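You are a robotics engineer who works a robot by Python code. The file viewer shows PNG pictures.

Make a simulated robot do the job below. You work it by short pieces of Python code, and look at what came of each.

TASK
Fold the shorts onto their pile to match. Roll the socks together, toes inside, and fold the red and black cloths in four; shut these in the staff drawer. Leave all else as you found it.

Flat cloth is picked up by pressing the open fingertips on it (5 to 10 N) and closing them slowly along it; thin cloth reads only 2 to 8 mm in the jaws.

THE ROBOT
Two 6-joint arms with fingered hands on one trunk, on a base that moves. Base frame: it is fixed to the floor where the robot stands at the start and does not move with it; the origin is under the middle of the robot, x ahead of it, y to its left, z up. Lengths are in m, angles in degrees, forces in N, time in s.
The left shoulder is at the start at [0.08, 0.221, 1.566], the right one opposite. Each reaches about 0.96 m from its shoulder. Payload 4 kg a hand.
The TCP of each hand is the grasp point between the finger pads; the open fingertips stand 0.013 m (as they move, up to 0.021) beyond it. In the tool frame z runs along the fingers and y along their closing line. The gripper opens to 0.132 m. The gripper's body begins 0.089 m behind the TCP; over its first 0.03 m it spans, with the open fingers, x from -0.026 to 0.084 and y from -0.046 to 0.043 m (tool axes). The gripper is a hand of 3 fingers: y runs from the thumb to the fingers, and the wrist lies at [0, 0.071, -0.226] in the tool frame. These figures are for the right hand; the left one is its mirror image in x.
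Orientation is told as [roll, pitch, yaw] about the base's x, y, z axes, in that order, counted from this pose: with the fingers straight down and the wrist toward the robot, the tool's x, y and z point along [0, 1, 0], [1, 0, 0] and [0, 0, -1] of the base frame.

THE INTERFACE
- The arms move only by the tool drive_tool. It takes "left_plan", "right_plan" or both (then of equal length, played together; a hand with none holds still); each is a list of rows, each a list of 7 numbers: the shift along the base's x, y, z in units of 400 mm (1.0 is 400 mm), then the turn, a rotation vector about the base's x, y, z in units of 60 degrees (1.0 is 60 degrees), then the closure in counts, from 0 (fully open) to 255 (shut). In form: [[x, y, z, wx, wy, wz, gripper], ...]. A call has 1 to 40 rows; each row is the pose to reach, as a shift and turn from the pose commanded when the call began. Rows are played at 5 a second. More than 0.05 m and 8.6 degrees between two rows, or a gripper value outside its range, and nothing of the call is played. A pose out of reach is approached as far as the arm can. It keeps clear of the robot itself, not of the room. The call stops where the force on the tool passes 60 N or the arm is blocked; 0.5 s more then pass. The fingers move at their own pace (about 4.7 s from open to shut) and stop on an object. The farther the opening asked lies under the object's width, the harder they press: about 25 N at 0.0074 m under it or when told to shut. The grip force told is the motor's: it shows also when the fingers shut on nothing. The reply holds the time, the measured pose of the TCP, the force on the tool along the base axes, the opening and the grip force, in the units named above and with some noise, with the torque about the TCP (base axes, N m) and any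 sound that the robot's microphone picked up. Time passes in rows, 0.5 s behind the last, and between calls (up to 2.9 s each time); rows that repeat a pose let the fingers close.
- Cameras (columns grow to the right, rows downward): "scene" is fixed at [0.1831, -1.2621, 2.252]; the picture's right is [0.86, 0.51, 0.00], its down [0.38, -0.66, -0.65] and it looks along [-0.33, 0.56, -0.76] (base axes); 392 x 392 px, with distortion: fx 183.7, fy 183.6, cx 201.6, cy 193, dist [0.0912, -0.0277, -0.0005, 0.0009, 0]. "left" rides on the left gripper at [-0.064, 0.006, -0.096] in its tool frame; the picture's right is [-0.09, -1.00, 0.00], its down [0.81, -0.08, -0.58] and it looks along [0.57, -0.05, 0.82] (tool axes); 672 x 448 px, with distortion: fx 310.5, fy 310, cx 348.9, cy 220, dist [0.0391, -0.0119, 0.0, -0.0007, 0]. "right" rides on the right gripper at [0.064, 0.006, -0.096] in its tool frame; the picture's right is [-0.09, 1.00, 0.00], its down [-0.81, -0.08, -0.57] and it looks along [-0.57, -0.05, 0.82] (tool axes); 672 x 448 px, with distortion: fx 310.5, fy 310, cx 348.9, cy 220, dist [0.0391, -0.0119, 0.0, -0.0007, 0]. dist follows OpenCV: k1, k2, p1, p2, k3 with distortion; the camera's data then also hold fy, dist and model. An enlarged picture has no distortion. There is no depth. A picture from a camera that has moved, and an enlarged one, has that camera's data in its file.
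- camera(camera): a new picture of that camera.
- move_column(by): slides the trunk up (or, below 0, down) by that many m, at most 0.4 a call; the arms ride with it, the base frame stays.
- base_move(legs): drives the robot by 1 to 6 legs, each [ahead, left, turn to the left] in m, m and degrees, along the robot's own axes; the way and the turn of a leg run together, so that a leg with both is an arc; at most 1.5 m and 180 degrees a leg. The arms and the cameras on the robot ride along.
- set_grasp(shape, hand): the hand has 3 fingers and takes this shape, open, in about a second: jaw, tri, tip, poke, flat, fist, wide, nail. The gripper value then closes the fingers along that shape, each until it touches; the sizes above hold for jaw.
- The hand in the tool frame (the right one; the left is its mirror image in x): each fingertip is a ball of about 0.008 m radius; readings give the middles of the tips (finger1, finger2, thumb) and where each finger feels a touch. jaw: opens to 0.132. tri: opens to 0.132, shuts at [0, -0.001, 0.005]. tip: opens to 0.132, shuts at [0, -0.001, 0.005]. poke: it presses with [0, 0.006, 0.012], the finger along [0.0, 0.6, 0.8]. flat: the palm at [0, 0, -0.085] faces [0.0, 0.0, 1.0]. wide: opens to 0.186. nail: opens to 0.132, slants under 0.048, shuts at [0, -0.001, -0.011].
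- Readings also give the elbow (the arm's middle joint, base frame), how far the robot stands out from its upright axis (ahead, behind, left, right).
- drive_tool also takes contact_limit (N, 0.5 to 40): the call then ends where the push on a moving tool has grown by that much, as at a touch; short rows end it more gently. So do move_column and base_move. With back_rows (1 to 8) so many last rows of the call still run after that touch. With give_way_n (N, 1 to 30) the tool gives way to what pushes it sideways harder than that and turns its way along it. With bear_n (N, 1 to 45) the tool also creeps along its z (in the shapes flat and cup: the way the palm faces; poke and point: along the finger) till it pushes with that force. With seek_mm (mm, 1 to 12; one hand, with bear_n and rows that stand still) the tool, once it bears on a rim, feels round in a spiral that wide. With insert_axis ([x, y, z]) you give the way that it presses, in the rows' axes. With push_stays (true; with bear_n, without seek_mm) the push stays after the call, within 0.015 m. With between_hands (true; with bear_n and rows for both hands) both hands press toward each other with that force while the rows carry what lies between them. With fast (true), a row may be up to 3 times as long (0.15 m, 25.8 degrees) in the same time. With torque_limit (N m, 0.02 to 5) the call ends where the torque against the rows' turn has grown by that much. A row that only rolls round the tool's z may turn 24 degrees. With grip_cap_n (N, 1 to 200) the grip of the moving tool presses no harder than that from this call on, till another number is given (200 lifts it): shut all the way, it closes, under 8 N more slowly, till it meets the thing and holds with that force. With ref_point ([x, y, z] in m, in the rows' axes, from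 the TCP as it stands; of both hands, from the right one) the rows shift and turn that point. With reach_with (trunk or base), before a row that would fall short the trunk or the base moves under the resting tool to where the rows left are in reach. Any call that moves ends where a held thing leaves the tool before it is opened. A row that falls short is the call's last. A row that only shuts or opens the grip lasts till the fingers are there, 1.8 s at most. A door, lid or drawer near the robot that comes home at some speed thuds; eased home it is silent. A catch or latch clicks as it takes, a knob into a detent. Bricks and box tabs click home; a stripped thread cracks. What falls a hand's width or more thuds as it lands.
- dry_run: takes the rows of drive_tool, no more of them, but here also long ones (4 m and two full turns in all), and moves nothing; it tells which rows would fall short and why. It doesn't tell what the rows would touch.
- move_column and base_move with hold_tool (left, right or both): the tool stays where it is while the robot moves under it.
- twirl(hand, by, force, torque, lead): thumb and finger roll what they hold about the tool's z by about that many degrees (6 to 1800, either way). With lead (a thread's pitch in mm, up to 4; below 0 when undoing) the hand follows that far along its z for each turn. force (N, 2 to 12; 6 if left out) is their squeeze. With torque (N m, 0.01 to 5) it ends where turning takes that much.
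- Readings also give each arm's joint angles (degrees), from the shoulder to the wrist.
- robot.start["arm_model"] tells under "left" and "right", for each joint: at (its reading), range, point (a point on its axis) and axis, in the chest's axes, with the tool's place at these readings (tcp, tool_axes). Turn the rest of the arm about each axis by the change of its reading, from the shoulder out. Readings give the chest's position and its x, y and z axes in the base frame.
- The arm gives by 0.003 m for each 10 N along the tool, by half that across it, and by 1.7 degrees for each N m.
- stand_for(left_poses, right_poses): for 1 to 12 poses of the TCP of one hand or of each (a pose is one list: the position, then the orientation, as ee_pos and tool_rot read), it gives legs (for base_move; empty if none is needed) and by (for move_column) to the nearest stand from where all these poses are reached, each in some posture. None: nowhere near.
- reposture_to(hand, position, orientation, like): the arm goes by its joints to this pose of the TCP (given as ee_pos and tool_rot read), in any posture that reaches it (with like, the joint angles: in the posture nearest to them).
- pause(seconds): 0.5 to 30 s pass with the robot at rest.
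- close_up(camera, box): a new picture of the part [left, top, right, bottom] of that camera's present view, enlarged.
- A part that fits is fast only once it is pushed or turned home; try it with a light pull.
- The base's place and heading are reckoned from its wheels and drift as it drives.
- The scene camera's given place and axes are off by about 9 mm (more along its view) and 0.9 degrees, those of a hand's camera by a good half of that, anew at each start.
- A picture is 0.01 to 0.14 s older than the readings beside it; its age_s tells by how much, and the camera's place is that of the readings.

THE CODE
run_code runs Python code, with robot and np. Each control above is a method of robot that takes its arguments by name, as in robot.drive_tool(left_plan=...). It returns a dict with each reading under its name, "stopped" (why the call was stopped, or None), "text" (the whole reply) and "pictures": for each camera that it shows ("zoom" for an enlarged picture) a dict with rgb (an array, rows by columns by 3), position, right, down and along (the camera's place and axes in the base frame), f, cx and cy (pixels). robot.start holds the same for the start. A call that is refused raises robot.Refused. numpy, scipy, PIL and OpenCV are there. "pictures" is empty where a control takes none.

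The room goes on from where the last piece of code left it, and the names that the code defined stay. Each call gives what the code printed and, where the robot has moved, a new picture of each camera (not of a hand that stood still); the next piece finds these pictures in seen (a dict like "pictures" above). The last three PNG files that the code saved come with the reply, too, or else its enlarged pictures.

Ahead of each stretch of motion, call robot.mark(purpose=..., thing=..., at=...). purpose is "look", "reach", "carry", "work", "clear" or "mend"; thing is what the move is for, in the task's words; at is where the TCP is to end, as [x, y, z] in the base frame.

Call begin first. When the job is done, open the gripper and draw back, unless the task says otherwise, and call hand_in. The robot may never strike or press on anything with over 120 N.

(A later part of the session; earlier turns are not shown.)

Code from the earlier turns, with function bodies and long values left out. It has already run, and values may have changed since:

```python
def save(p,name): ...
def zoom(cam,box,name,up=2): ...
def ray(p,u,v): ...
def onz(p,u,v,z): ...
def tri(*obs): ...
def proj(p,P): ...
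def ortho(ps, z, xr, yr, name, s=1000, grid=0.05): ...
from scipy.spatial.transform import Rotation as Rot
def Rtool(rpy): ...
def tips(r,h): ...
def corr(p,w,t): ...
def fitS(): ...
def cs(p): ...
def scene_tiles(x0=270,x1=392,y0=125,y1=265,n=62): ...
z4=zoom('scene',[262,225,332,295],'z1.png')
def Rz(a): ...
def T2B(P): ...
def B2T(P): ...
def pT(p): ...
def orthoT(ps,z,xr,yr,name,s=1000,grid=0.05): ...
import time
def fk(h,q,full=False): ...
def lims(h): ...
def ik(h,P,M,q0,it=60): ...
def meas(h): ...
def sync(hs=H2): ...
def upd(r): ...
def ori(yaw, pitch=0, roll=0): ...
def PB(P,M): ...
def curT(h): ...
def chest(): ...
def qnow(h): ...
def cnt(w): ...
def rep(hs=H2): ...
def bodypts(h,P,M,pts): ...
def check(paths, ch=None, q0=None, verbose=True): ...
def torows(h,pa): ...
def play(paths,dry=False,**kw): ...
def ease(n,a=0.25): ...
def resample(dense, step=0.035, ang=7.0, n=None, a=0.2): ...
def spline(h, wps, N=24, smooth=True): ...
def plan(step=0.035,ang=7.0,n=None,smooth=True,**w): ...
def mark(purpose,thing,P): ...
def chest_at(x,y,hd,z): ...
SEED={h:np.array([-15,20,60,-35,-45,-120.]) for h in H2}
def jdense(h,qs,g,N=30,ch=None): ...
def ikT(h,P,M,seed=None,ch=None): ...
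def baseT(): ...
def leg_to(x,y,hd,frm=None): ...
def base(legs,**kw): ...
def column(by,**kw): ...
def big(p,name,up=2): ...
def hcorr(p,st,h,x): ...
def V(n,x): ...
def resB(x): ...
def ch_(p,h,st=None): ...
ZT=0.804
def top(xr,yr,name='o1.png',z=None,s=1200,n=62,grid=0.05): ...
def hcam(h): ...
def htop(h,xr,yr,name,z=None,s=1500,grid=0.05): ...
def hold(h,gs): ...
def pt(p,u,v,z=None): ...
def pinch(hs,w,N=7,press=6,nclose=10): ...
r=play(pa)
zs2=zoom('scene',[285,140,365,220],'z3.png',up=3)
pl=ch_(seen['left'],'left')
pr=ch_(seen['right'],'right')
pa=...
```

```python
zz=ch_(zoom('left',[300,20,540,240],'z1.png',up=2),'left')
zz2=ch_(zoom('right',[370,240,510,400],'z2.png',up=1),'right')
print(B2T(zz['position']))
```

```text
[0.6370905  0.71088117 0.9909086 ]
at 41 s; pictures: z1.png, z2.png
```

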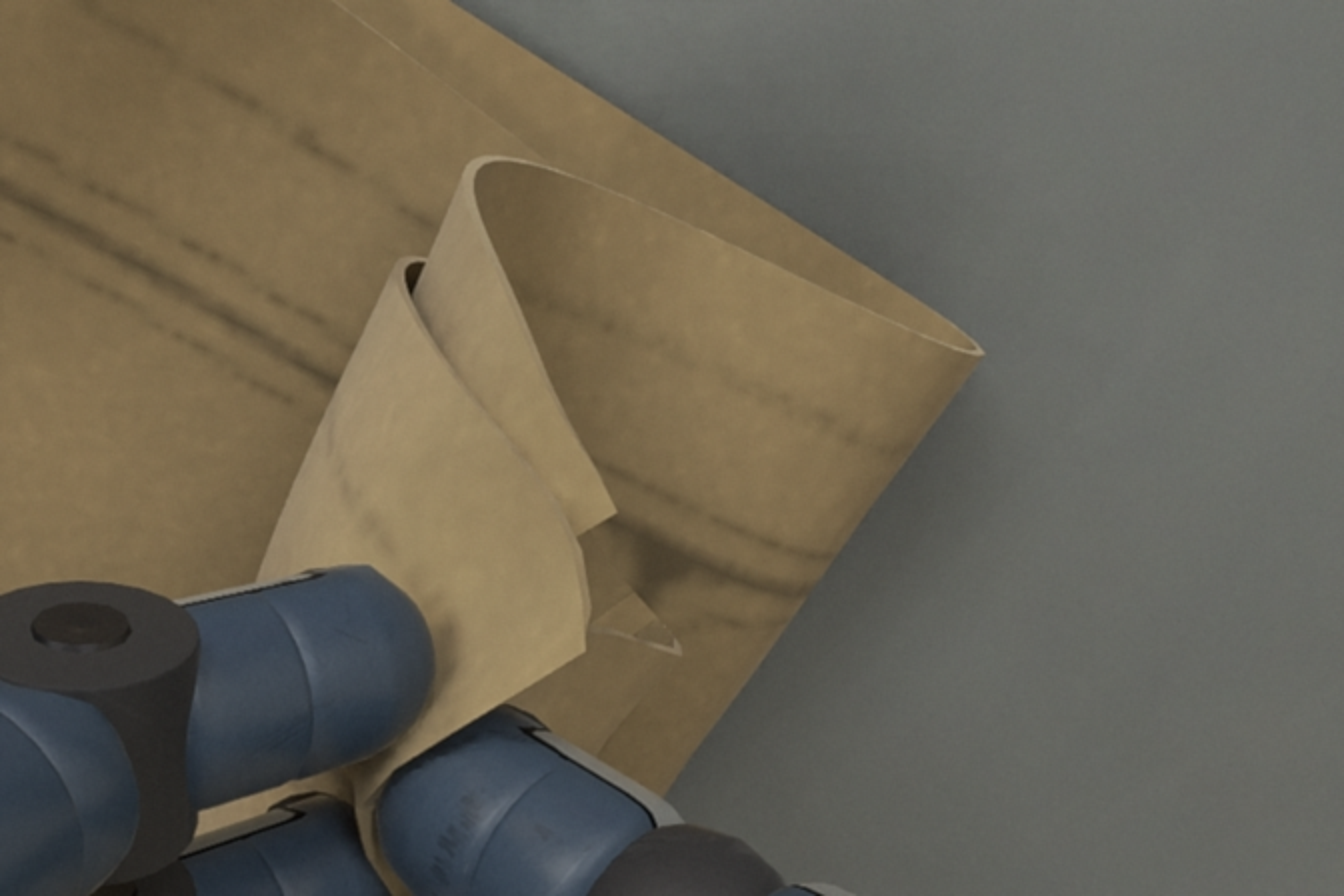

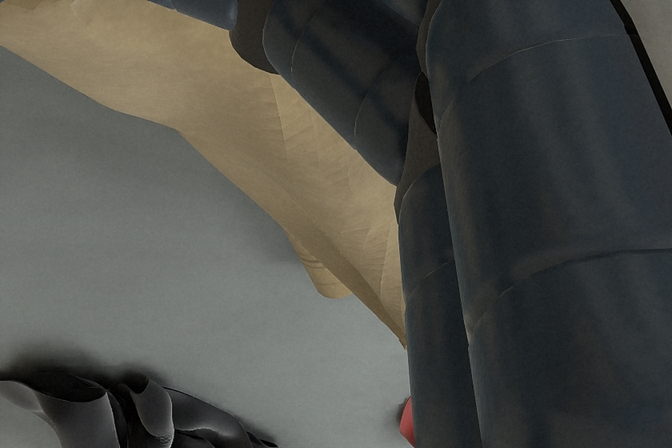

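```python
mark('mend','shorts',[.885,.655,.92])
pa=plan(right=[([.75,.245,1.055],ori(160,8),255),([.82,.245,1.06],ori(160,8),255)],
        left=[([.79,.655,.945],ori(-160,8),255),([.885,.655,.922],ori(-160,8),255)],step=0.025)
check(pa);r=play(pa);rep()
pl=hcam('left');pr=hcam('right')
orthoT(pl,ZT+.004,(0.5,0.95),(0.35,0.8),'o1.png',1500)
zs2=zoom('scene',[285,140,365,220],'z3.png',up=3)
```

```text
right n 11 maxerr 0.0001 bad [] margin [102.  79.  20. 147.  20.  11.] maxdq 3 wall 0.872 low 0.944 qend [  -4.   32.  101.  -17.  -87. -160.]
left n 11 maxerr 0.0000 bad [] margin [101.  70.  33. 147.  40.  15.] maxdq 6 wall 0.937 low 0.929 qend [  -4.   33.   73.  -17.  -61. -154.]
 arm gap 0.256
t 43.9 stopped: None base [0.0089, 0.4619, 16.6] chest z 1.3706
  left T [0.8844 0.6548 0.9219] rot [3.0, 7.5, -144.0] F [0.0, -0.8, -0.7] open 0.0082 gf 25.3 q [  -4.2   32.6   74.3  -17.1  -62.1 -153.6]
  right T [0.8194 0.2452 1.0598] rot [-2.9, 7.4, 175.6] F [0.1, 0.9, -1.2] open 0.0102 gf 25.1 q [  -4.3   31.1  102.3  -16.2  -88.  -160.1]
at 44 s; pictures: scene, right, left, o1.png, z3.png
```

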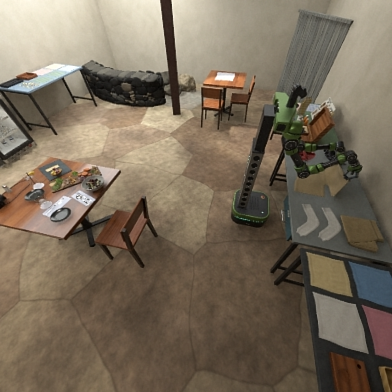

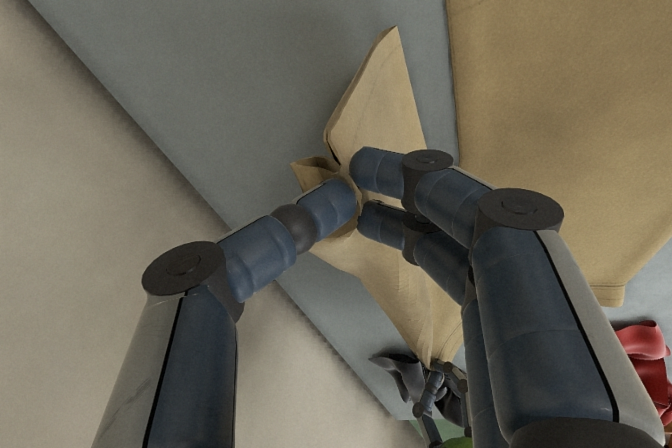

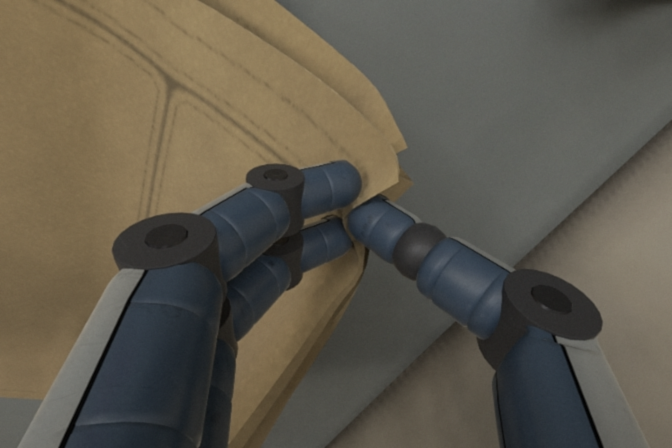

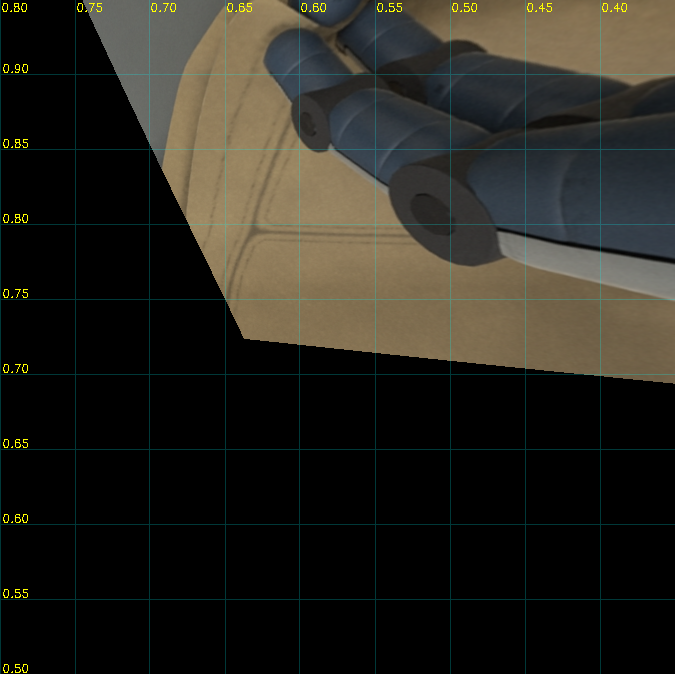

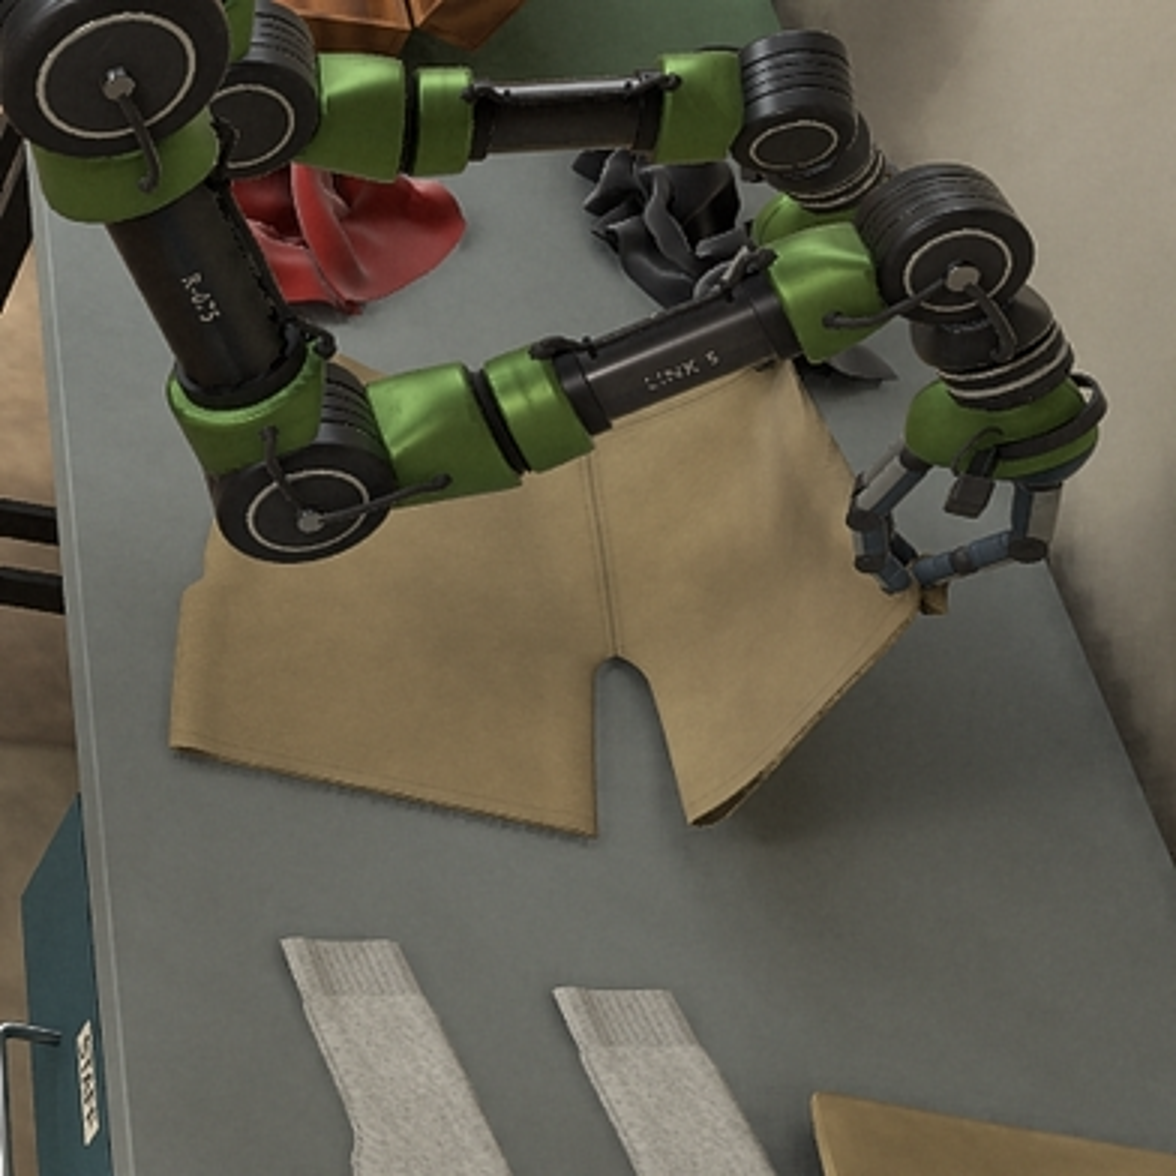

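```python
print('crotch',pt(cs(zs2),615,657),'seam',pt(cs(zs2),586,455))
mark('work','shorts',[.512,.263,.845])
pa=plan(right=[([.765,.25,1.062],ori(160,10),255),([.70,.255,1.048],ori(160,14),255),([.605,.26,.99],ori(160,22),255),([.535,.263,.905],ori(160,33),255),([.512,.263,.845],ori(160,40),255)],
        left=[([.83,.66,.948],ori(-160,10),255),([.775,.665,.95],ori(-160,14),255),([.715,.67,.92],ori(-160,22),255),([.672,.673,.875],ori(-160,33),255),([.656,.674,.843],ori(-160,40),255)],step=0.024)
check(pa);r=play(pa);rep()
zs2=zoom('scene',[285,140,365,220],'z3.png',up=3)
```

```text
crotch [0.7898 0.4083 0.808 ] seam [0.8075 0.6375 0.808 ]
right n 21 maxerr 0.0001 bad [] margin [74. 25.  6. 82. 24. 12.] maxdq 11 wall 0.865 low 0.846 qend [-33. -41. 123. -82. -47. -76.]
left n 21 maxerr 0.0001 bad [] margin [103.  46.  29. 112.  46.  15.] maxdq 7 wall 0.929 low 0.844 qend [  -4.  -20.  111.  -52.  -20. -114.]
 arm gap 0.258
t 49.8 stopped: None base [0.0089, 0.4619, 16.6] chest z 1.3706
  left T [0.6553 0.6741 0.8435] rot [16.2, 37.1, -138.9] F [2.9, -2.6, -0.5] open 0.0082 gf 25.8 q [  -4.   -20.3  111.3  -51.5  -20.2 -113.9]
  right T [0.5115 0.2636 0.8448] rot [-16.2, 37.0, 170.1] F [0.5, 0.9, 0.2] open 0.0098 gf 25.0 q [-33.1 -40.8 122.6 -81.8 -46.4 -76.4]
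at 50 s; pictures: scene, right, left, z3.png
```

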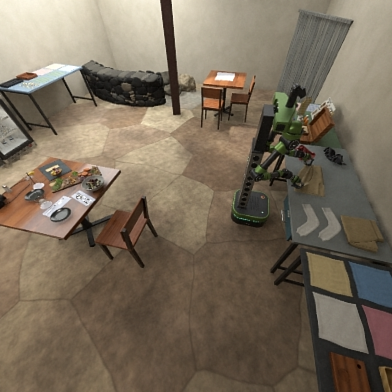

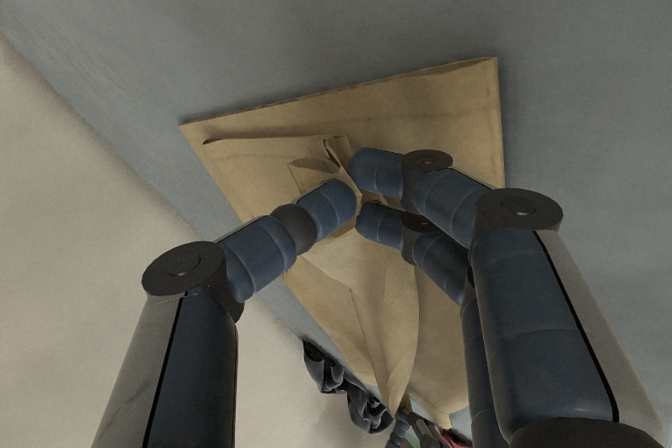

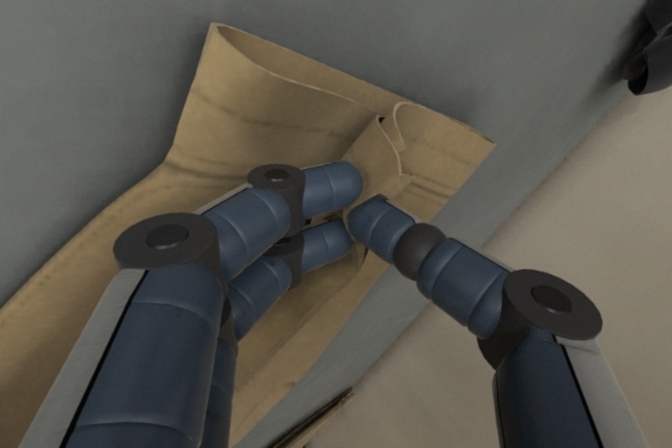

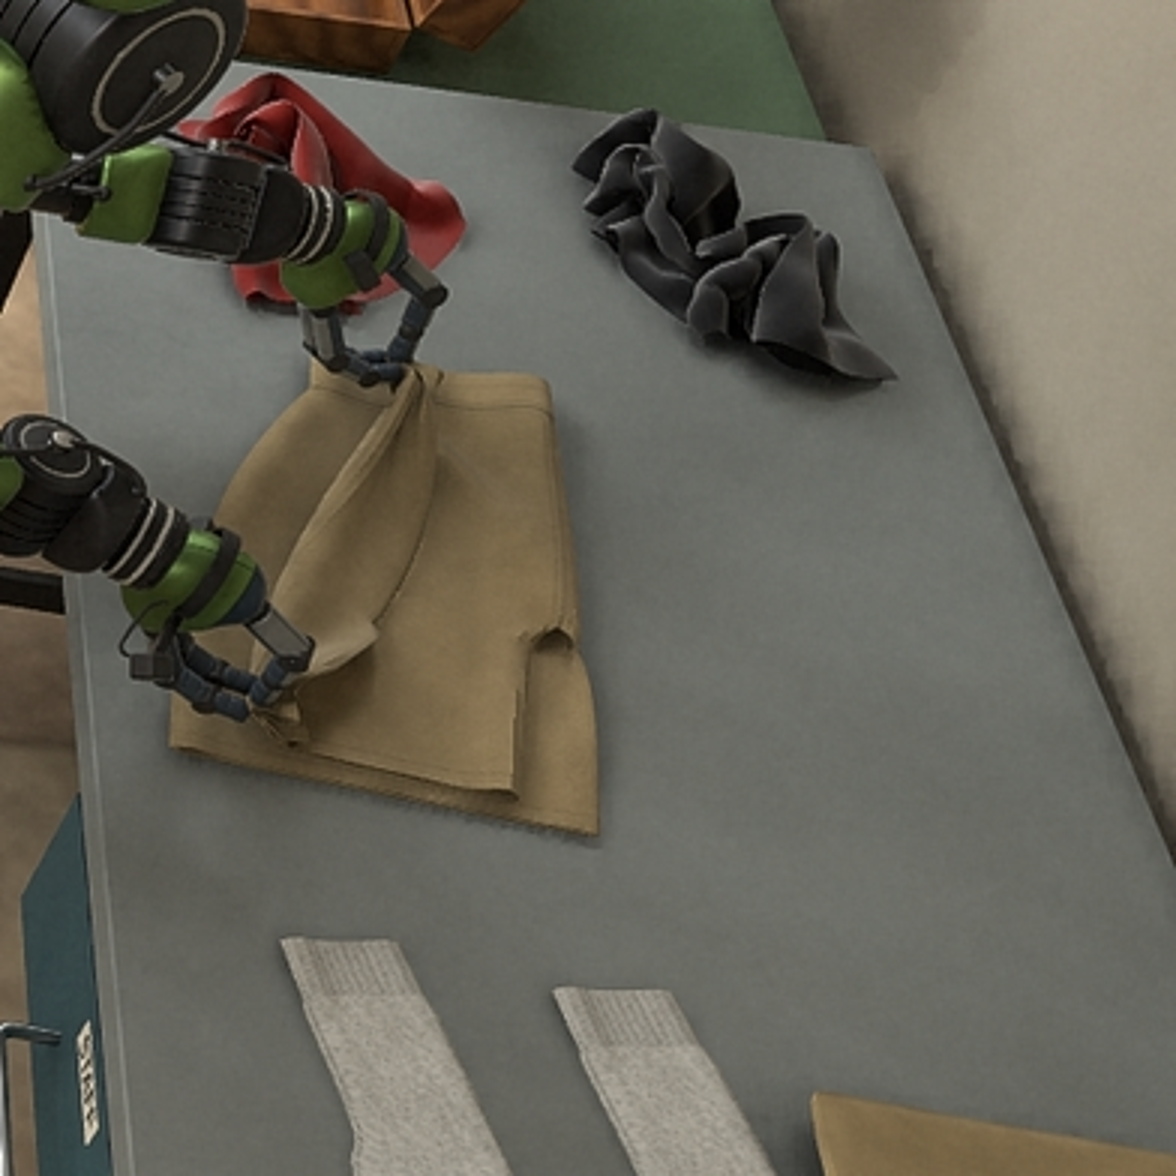

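```python
mark('clear','shorts',[.44,.263,.90])
g=cnt(.04)
pa=plan(right=[([.508,.263,.849],ori(160,40),g)],left=[([.652,.674,.847],ori(-160,40),g)],n=7)
play(pa);rep()
zs2=zoom('scene',[285,140,365,220],'z3.png',up=2)
```

```text
t 52.5 stopped: None base [0.0089, 0.4619, 16.6] chest z 1.3706
  left T [0.6513 0.6744 0.8473] rot [16.2, 37.1, -138.8] F [3.0, -1.2, -0.6] open 0.0382 gf 0.1 q [  -4.   -21.   112.4  -50.8  -20.5 -114.7]
  right T [0.5078 0.2626 0.8486] rot [-16.2, 37.0, 170.1] F [0.6, -0.3, 0.3] open 0.0371 gf 0.0 q [-33.9 -41.5 123.5 -81.7 -47.2 -76.5]
at 53 s; pictures: scene, right, left, z3.png
```

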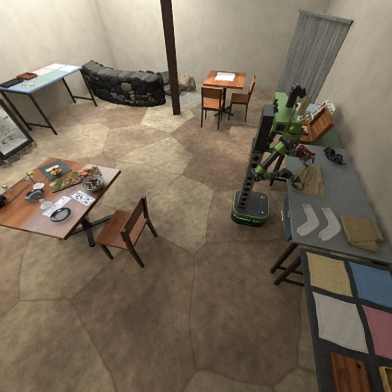

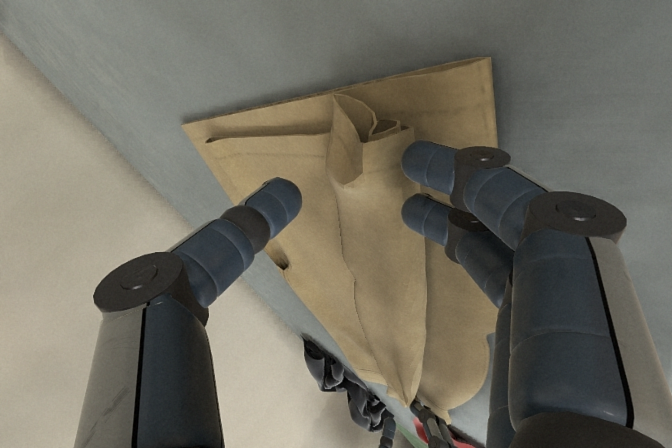

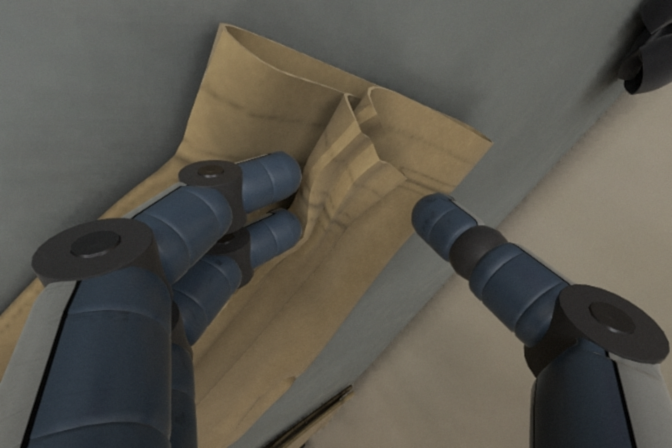

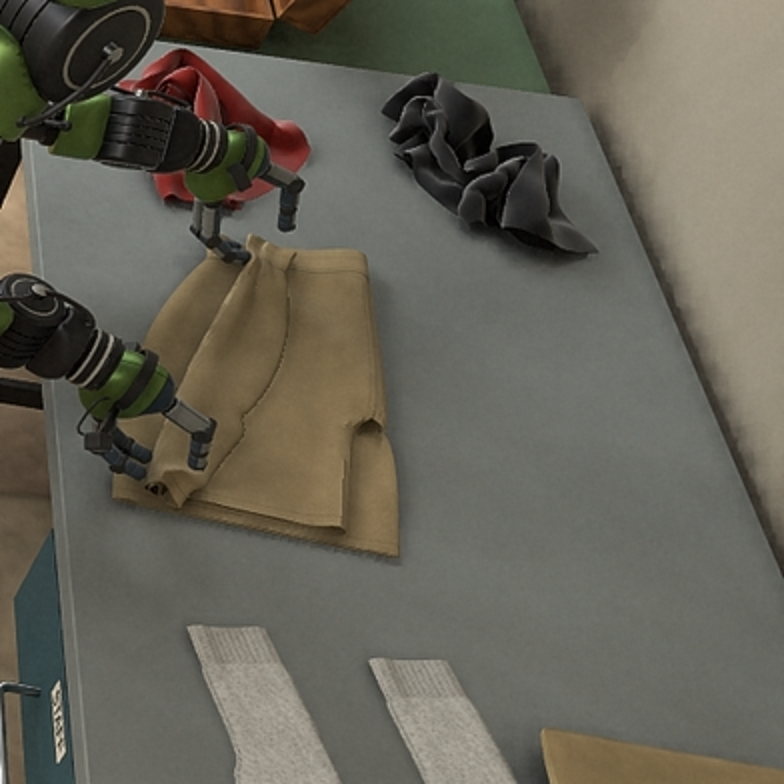

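```python
_=top((0.40,0.9),(0.15,0.8),'o3.png',z=0.816,s=1600,n=50)
zs2=zoom('scene',[296,160,336,200],'z3.png',up=3)
```

```text
at 53 s; pictures: o3.png, z3.png
```

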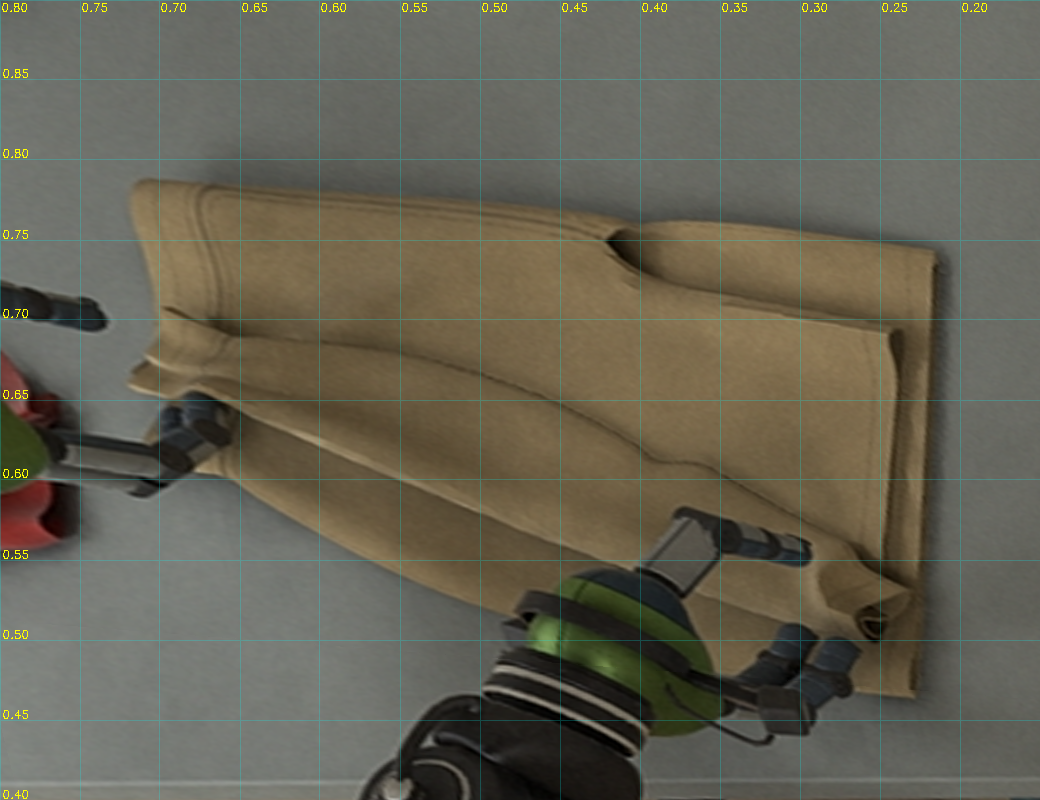

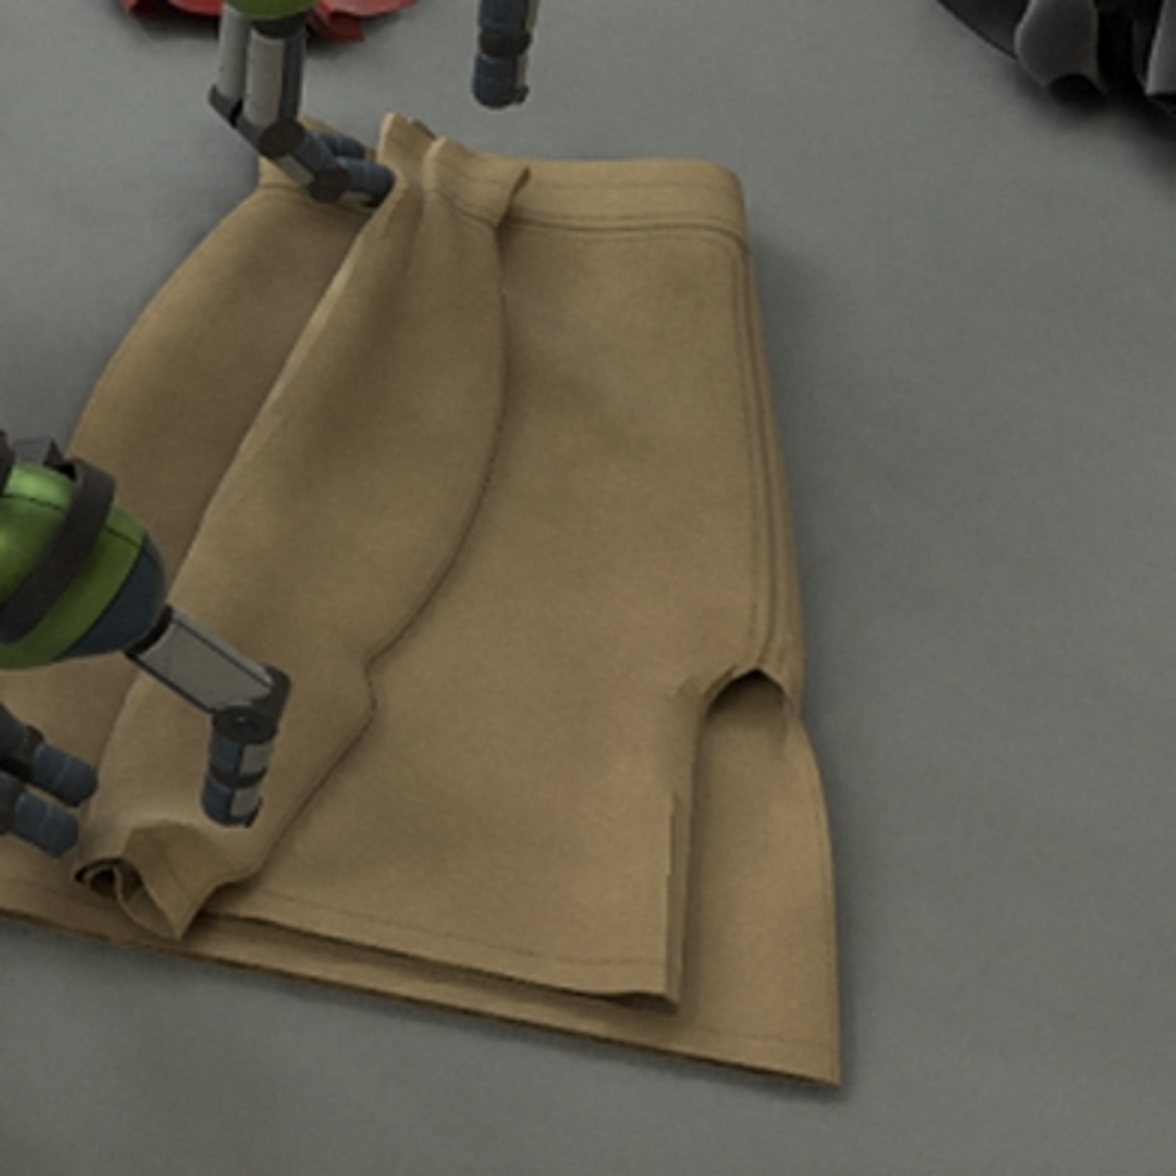

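```python
def tipoff(w): return 0.008+w/2+0.0005
def viathumb(P,M,w): return np.array(P)-M@np.array([0,-tipoff(w),0.004])
def oriT(yaw,tilt):
    # tilt about the tool's own x: >0 lowers the two fingers, <0 lowers the thumb
    return Rtool([0,0,yaw])@Rot.from_euler('x',tilt,degrees=True).as_matrix()
print((oriT(160,20)@[0,1,0]).round(2),(ori(180,20)@[0,1,0]).round(2))
Mr=oriT(160,-25);Ml=oriT(-170,-25);w=.04;zb=0.811+0.008
d=np.array([-0.936,0.35,0])
A=np.array([.622,.352,zb]);B=np.array([.702,.565,zb])
up=np.array([0,0,1.])
mark('mend','shorts',viathumb(A+d*.06,Mr,w))
pa=plan(right=[([.525,.285,.885],ori(160,15),g),(viathumb(A+up*.035,Mr,w),Mr,g),(viathumb(A,Mr,w),Mr,g)],
        left=[([.645,.655,.89],ori(-165,15),g),(viathumb(B+up*.035,Ml,w),Ml,g),(viathumb(B,Ml,w),Ml,g)],step=0.025)
q=check(pa)
check({'right':[(*PB(viathumb(A+d*s,Mr,w),Mr),g) for s in (0,.05,.1,.15,.19)],'left':[(*PB(viathumb(B+d*s,Ml,w),Ml),g) for s in (0,.05,.1,.15,.19)]},q0=q)
```

```text
[-0.88  0.32 -0.34] [-0.94  0.   -0.34]
right n 13 maxerr 0.0001 bad [] margin [75. 25. 13. 89. 15. 27.] maxdq 15 wall 0.691 low 0.852 qend [ -16.    9.   98.   -9.  -95. -144.]
left n 13 maxerr 0.0000 bad [] margin [ 95.  46.  26. 125.  22.  12.] maxdq 14 wall 0.771 low 0.852 qend [ -12.   21.   82.   -5.  -88. -160.]
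 arm gap 0.107
right n 5 maxerr 0.0000 bad [] margin [ 68.  55.  28. 151.  14.  28.] maxdq 7 wall 0.691 low 0.852 qend [ -39.  -11.  119.  -13. -101. -124.]
left n 5 maxerr 0.0000 bad [] margin [ 95.  58.  31. 159.  21.   7.] maxdq 11 wall 0.771 low 0.852 qend [  -6.   -8.  116.   -4.  -94. -165.]
 arm gap 0.107
at 53 s; pictures: none, as the robot has not moved
```

```python
r=play(pa);rep()
pa=plan(right=[(viathumb(A+d*.06,Mr,w),Mr,g)],left=[(viathumb(B+d*.06,Ml,w),Ml,g)],step=0.012)
r=play(pa);rep()
zs2=zoom('scene',[290,155,345,210],'z3.png',up=2)
```

```text
t 56.2 stopped: None base [0.0089, 0.4619, 16.6] chest z 1.3706
  left T [0.6784 0.5607 0.8344] rot [-0.1, -24.8, -154.3] F [-1.5, 1.8, 0.9] open 0.0386 gf 0.0 q [ -12.2   19.7   83.3   -5.6  -88.7 -159.3]
  right T [0.5991 0.3607 0.8344] rot [0.0, -24.9, 175.5] F [-0.2, 0.3, 0.5] open 0.0373 gf 0.0 q [ -16.5    7.8   99.6   -9.2  -95.1 -144.2]
t 58.1 stopped: None base [0.0089, 0.4619, 16.6] chest z 1.3706
  left T [0.6218 0.5818 0.835 ] rot [-0.1, -24.8, -154.3] F [-1.6, 1.1, 0.5] open 0.0386 gf 0.1 q [ -10.9   10.6   96.1   -5.3  -92.2 -160.9]
  right T [0.5431 0.3813 0.8346] rot [0.0, -24.9, 175.5] F [-0.1, -0.3, -0.2] open 0.0373 gf 0.1 q [ -22.     1.   107.6  -10.4  -97.3 -139.2]
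at 58 s; pictures: scene, right, left, z3.png
```

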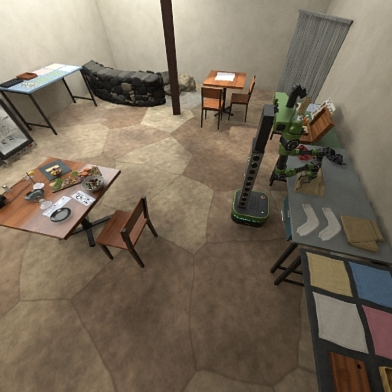

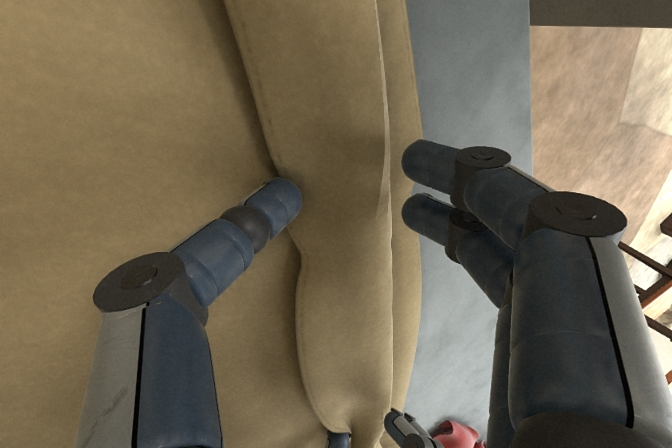

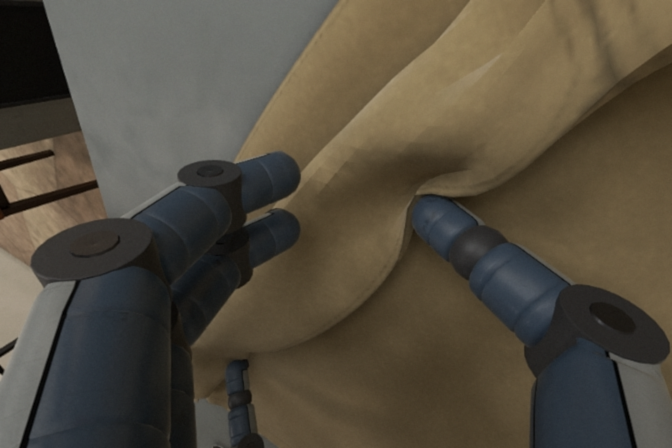

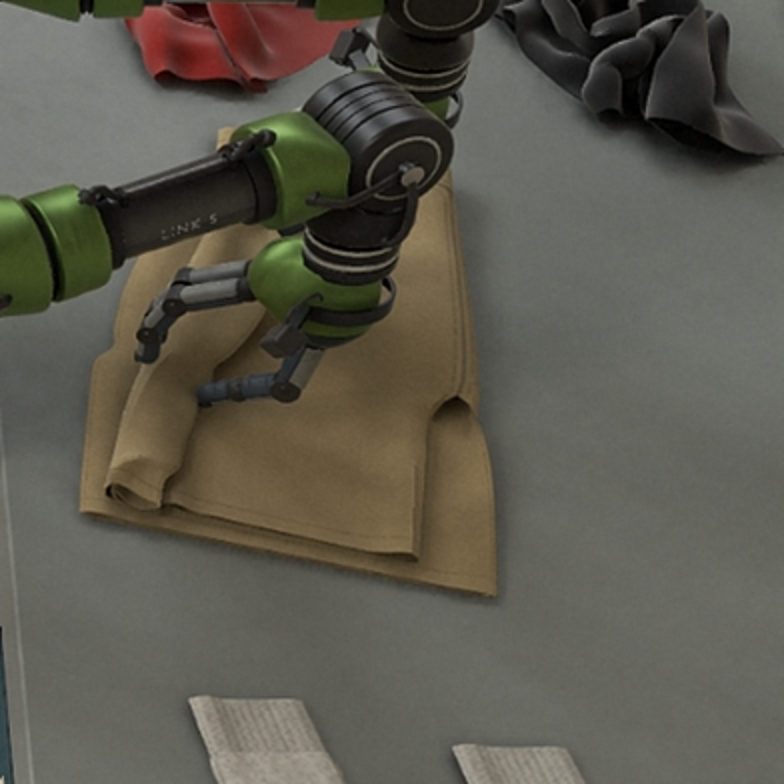

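```python
mark('mend','shorts',viathumb(A+d*.19,Mr,w))
pa=plan(right=[(viathumb(A+d*.11+up*.003,Mr,w),Mr,g),(viathumb(A+d*.19,Mr,w),Mr,g)],left=[(viathumb(B+d*.11+up*.003,Ml,w),Ml,g),(viathumb(B+d*.18,Ml,w),Ml,g)],step=0.014)
r=play(pa);rep()
zs2=zoom('scene',[285,155,345,215],'z3.png',up=2)
```

```text
t 61.0 stopped: None base [0.0089, 0.4619, 16.6] chest z 1.3706
  left T [0.5096 0.624  0.8351] rot [-0.1, -24.8, -154.3] F [-1.4, 1.9, 0.8] open 0.0386 gf 0.0 q [  -7.    -6.8  116.    -4.3  -94.4 -164.8]
  right T [0.4215 0.4268 0.8349] rot [0.0, -24.9, 175.5] F [-0.1, -0.3, -0.4] open 0.0403 gf 0.0 q [ -39.2  -11.1  119.9  -13.4 -100.8 -123.1]
at 61 s; pictures: scene, right, left, z3.png
```

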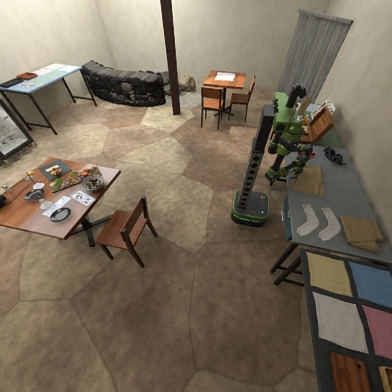

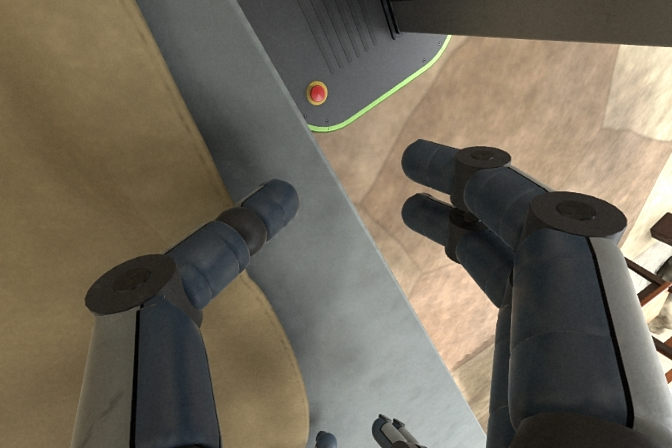

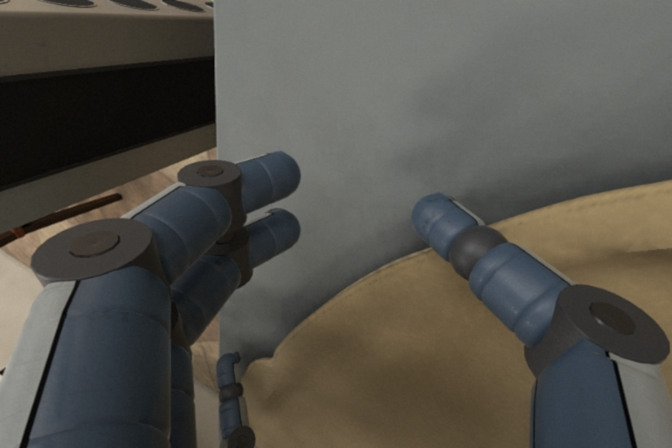

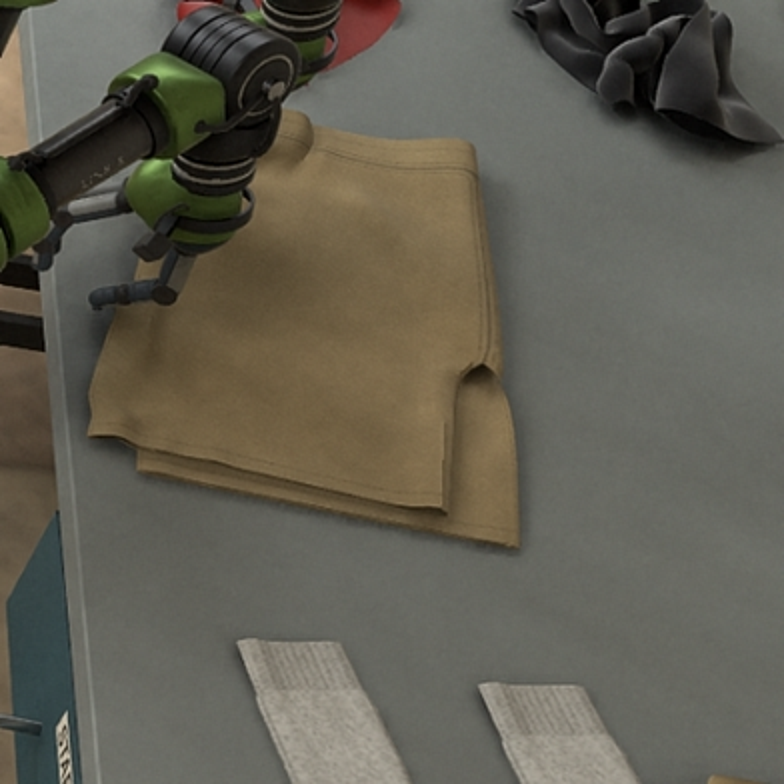

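```python
print('leg foot',B2T(onz(cs(z4),104,538,0)).round(3),B2T(onz(cs(z4),137,546,0)).round(3))
_=top((0.40,0.9),(0.15,0.8),'o3.png',z=0.812,s=1600,n=50)
def feas(poses,stand,seed=None):
    ch=chest_at(*stand);out={};bp={}
    for h,L in poses.items():
        q=SEED[h] if seed is None else seed[h];mm=1e9;bp[h]=[]
        for P,M in L:
            c,C=ch;Pb,Mb=PB(P,M);q,e=ik(h,C.T@(Pb-c),C.T@Mb,q,100);Lm=lims(h)
            mm=min(mm,np.minimum(q-Lm[:,0],Lm[:,1]-q).min() if e<1e-3 else -e*1000)
            bp[h].append(bodypts(h,Pb,Mb,fk(h,q,True)[2]@C.T+c))
        out[h]=round(mm)
    if len(bp)==2: out['gap']=round(min(np.linalg.norm(p-p2)-r-r2 for a,b in zip(bp['left'],bp['right']) for p,r in a for p2,r2 in b),3)
    return out
def pair(yr,yl):
    R=[([.625,.68,.82],oriT(yr,0)),([.625,.47,1.03],oriT(yr,15)),([.625,.25,.84],oriT(yr,35)),([.625,.20,.83],oriT(yr,30)),([.53,.45,.83],oriT(yr,0))]
    L=[([.76,.68,.82],oriT(yl,0)),([.76,.47,1.03],oriT(yl,15)),([.76,.25,.84],oriT(yl,35)),([.76,.20,.83],oriT(yl,30)),([.745,.45,.83],oriT(yl,0))]
    return {'right':R,'left':L}
for st in [(0.2,0.75,-45,1.40),(0.25,0.78,-45,1.40),(0.3,0.78,-60,1.40),(0.22,0.7,-30,1.40),(0.3,0.8,-45,1.45),(0.35,0.8,-60,1.45)]:
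    print(st,feas(pair(90,90),st,{'right':SEED['right'],'left':np.array([-15,20,60,35,-45,120.])}),feas(pair(80,100),st,{'right':SEED['right'],'left':np.array([-15,20,60,35,-45,120.])}))
```

```text
leg foot [ 0.446 -0.335  0.   ] [ 0.479 -0.335  0.   ]
(0.2, 0.75, -45, 1.4) {'right': 4, 'left': 15, 'gap': np.float64(-0.065)} {'right': -14, 'left': 24, 'gap': np.float64(-0.071)}
(0.25, 0.78, -45, 1.4) {'right': 4, 'left': 20, 'gap': np.float64(-0.052)} {'right': -15, 'left': 18, 'gap': np.float64(-0.058)}
(0.3, 0.78, -60, 1.4) {'right': 6, 'left': 16, 'gap': np.float64(-0.064)} {'right': 0, 'left': 14, 'gap': np.float64(-0.07)}
(0.22, 0.7, -30, 1.4) {'right': -32, 'left': -7, 'gap': np.float64(-0.066)} {'right': -66, 'left': 25, 'gap': np.float64(-0.072)}
(0.3, 0.8, -45, 1.45) {'right': 7, 'left': -176, 'gap': np.float64(-0.04)} {'right': 1, 'left': -22, 'gap': np.float64(-0.054)}
(0.35, 0.8, -60, 1.45) {'right': 11, 'left': 18, 'gap': np.float64(-0.048)} {'right': 4, 'left': 11, 'gap': np.float64(-0.054)}
at 61 s; pictures: o3.png
```

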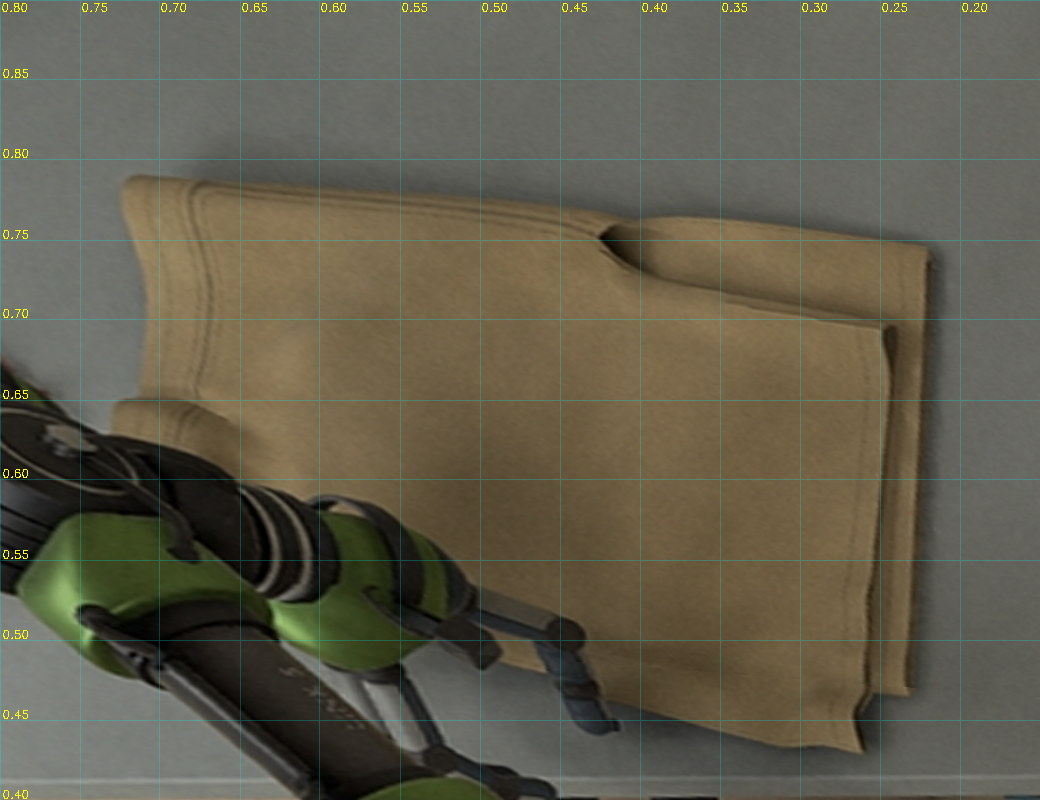

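```python
import itertools
def Rax(ax,deg): return Rot.from_rotvec(np.radians(deg)*np.array(ax,float)/np.linalg.norm(ax)).as_matrix()
def fold2(yr,yl,lr,ll):
    # lean lr/ll: wrists apart along x ; tilt t: fingers point toward -y (t>0)
    def M(y,l,t): return Rax([1,0,0],-t)@Rax([0,1,0],l)@Rtool([0,0,y])
    R=[([.63,.675,.82],M(yr,-lr,0)),([.62,.47,1.03],M(yr,-lr,0)),([.60,.25,.84],M(yr,-lr,-25)),([.60,.19,.83],M(yr,-lr,20))]
    L=[([.76,.675,.82],M(yl,ll,0)),([.75,.47,1.03],M(yl,ll,0)),([.73,.25,.84],M(yl,ll,-25)),([.73,.19,.83],M(yl,ll,20))]
    return {'right':R,'left':L}
def seedfor(h,yawrel):
    y=(yawrel+180)%360-180
    if h=='left': y=-y
    return np.array([-10,15,80,-35*np.sign(y) if abs(y)>20 else 0,-80,-0.8*y])
print((Rax([0,1,0],-20)@Rtool([0,0,90]))[:,2], (Rax([1,0,0],-20)@Rtool([0,0,90]))[:,2])
out=[]
t0=time.time()
for st in [(0.133,0.4425,0,1.37),(0.2,0.55,0,1.40),(0.2,0.65,-20,1.40),(0.25,0.72,-35,1.42),(0.28,0.75,-50,1.42)]:
    for yr,yl in [(90,90),(120,60),(120,90),(-90,90),(-120,60),(-90,60),(-120,90),(-120,-60)]:
        for lr,ll in [(0,0),(15,15)]:
            f=feas(fold2(yr,yl,lr,ll),st,{'right':seedfor('right',yr-st[2]),'left':seedfor('left',yl-st[2]+20)})
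            if min(f['right'],f['left'])>0 and f['gap']>-0.02: print(st,yr,yl,lr,ll,f)
print(time.time()-t0)
```

```text
[ 0.34202014  0.         -0.93969262] [ 0.         -0.34202014 -0.93969262]
9.633286714553833
at 61 s; pictures: none, as the robot has not moved
```

```python
for st in [(0.133,0.4425,0,1.42),(0.2,0.55,0,1.45),(0.2,0.65,-20,1.45),(0.25,0.72,-35,1.45),(0.28,0.75,-50,1.45)]:
    for yr,yl in [(90,90),(120,60),(120,90),(-90,90),(-120,60),(-120,-60)]:
        print(st,yr,yl,[ {k:float(v) for k,v in feas(fold2(yr,yl,l,l),st,{'right':seedfor('right',yr-st[2]),'left':seedfor('left',yl-st[2]+20)}).items()} for l in (0,18)])
```

```text
(0.133, 0.4425, 0, 1.42) 90 90 [{'right': -129.0, 'left': -43.0, 'gap': -0.091}, {'right': -79.0, 'left': -378.0, 'gap': -0.09}]
(0.133, 0.4425, 0, 1.42) 120 60 [{'right': -36.0, 'left': -70.0, 'gap': -0.073}, {'right': -1053.0, 'left': -469.0, 'gap': 0.044}]
(0.133, 0.4425, 0, 1.42) 120 90 [{'right': -36.0, 'left': -43.0, 'gap': -0.102}, {'right': -1053.0, 'left': -378.0, 'gap': -0.001}]
(0.133, 0.4425, 0, 1.42) -90 90 [{'right': 8.0, 'left': -43.0, 'gap': 0.0}, {'right': 19.0, 'left': -378.0, 'gap': 0.052}]
(0.133, 0.4425, 0, 1.42) -120 60 [{'right': 12.0, 'left': -70.0, 'gap': -0.002}, {'right': 3.0, 'left': -469.0, 'gap': 0.069}]
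(0.133, 0.4425, 0, 1.42) -120 -60 [{'right': 12.0, 'left': -129.0, 'gap': -0.064}, {'right': 3.0, 'left': -143.0, 'gap': 0.009}]
(0.2, 0.55, 0, 1.45) 90 90 [{'right': -121.0, 'left': -75.0, 'gap': -0.093}, {'right': -63.0, 'left': -115.0, 'gap': -0.039}]
(0.2, 0.55, 0, 1.45) 120 60 [{'right': -23.0, 'left': -103.0, 'gap': -0.074}, {'right': 7.0, 'left': -140.0, 'gap': 0.005}]
(0.2, 0.55, 0, 1.45) 120 90 [{'right': -23.0, 'left': -75.0, 'gap': -0.087}, {'right': 7.0, 'left': -115.0, 'gap': -0.007}]
(0.2, 0.55, 0, 1.45) -90 90 [{'right': -28.0, 'left': -75.0, 'gap': 0.0}, {'right': 2.0, 'left': -115.0, 'gap': 0.057}]
(0.2, 0.55, 0, 1.45) -120 60 [{'right': 11.0, 'left': -103.0, 'gap': 0.021}, {'right': 7.0, 'left': -140.0, 'gap': 0.074}]
(0.2, 0.55, 0, 1.45) -120 -60 [{'right': 11.0, 'left': -152.0, 'gap': -0.043}, {'right': 7.0, 'left': -169.0, 'gap': 0.048}]
(0.2, 0.65, -20, 1.45) 90 90 [{'right': -55.0, 'left': -85.0, 'gap': -0.081}, {'right': 1.0, 'left': -115.0, 'gap': -0.048}]
(0.2, 0.65, -20, 1.45) 120 60 [{'right': 6.0, 'left': -103.0, 'gap': -0.063}, {'right': 20.0, 'left': -109.0, 'gap': -0.01}]
(0.2, 0.65, -20, 1.45) 120 90 [{'right': 6.0, 'left': -85.0, 'gap': -0.065}, {'right': 20.0, 'left': -115.0, 'gap': -0.021}]
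(0.2, 0.65, -20, 1.45) -90 90 [{'right': -13.0, 'left': -85.0, 'gap': 0.0}, {'right': 3.0, 'left': -115.0, 'gap': 0.067}]
(0.2, 0.65, -20, 1.45) -120 60 [{'right': 12.0, 'left': -103.0, 'gap': 0.021}, {'right': 18.0, 'left': -109.0, 'gap': 0.077}]
(0.2, 0.65, -20, 1.45) -120 -60 [{'right': 12.0, 'left': -198.0, 'gap': -0.021}, {'right': 18.0, 'left': -192.0, 'gap': 0.048}]
(0.25, 0.72, -35, 1.45) 90 90 [{'right': -20.0, 'left': -64.0, 'gap': -0.067}, {'right': 8.0, 'left': -93.0, 'gap': -0.032}]
(0.25, 0.72, -35, 1.45) 120 60 [{'right': 12.0, 'left': -88.0, 'gap': -0.044}, {'right': 21.0, 'left': -111.0, 'gap': -0.019}]
(0.25, 0.72, -35, 1.45) 120 90 [{'right': 12.0, 'left': -64.0, 'gap': -0.043}, {'right': 21.0, 'left': -93.0, 'gap': -0.013}]
(0.25, 0.72, -35, 1.45) -90 90 [{'right': -39.0, 'left': -64.0, 'gap': 0.0}, {'right': 2.0, 'left': -93.0, 'gap': 0.067}]
(0.25, 0.72, -35, 1.45) -120 60 [{'right': 9.0, 'left': -88.0, 'gap': 0.021}, {'right': 15.0, 'left': -111.0, 'gap': 0.077}]
(0.25, 0.72, -35, 1.45) -120 -60 [{'right': 9.0, 'left': -279.0, 'gap': -0.018}, {'right': 15.0, 'left': -314.0, 'gap': 0.048}]
(0.28, 0.75, -50, 1.45) 90 90 [{'right': 1.0, 'left': -311.0, 'gap': -0.068}, {'right': 13.0, 'left': -51.0, 'gap': -0.036}]
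(0.28, 0.75, -50, 1.45) 120 60 [{'right': 15.0, 'left': -422.0, 'gap': -0.046}, {'right': 17.0, 'left': -76.0, 'gap': -0.031}]
(0.28, 0.75, -50, 1.45) 120 90 [{'right': 15.0, 'left': -311.0, 'gap': -0.046}, {'right': 17.0, 'left': -51.0, 'gap': -0.02}]
(0.28, 0.75, -50, 1.45) -90 90 [{'right': -49.0, 'left': -311.0, 'gap': 0.0}, {'right': -561.0, 'left': -51.0, 'gap': 0.067}]
(0.28, 0.75, -50, 1.45) -120 60 [{'right': -19.0, 'left': -422.0, 'gap': 0.021}, {'right': 19.0, 'left': -76.0, 'gap': 0.075}]
(0.28, 0.75, -50, 1.45) -120 -60 [{'right': -19.0, 'left': -371.0, 'gap': -0.018}, {'right': 19.0, 'left': -393.0, 'gap': 0.048}]
at 61 s; pictures: none, as the robot has not moved
```

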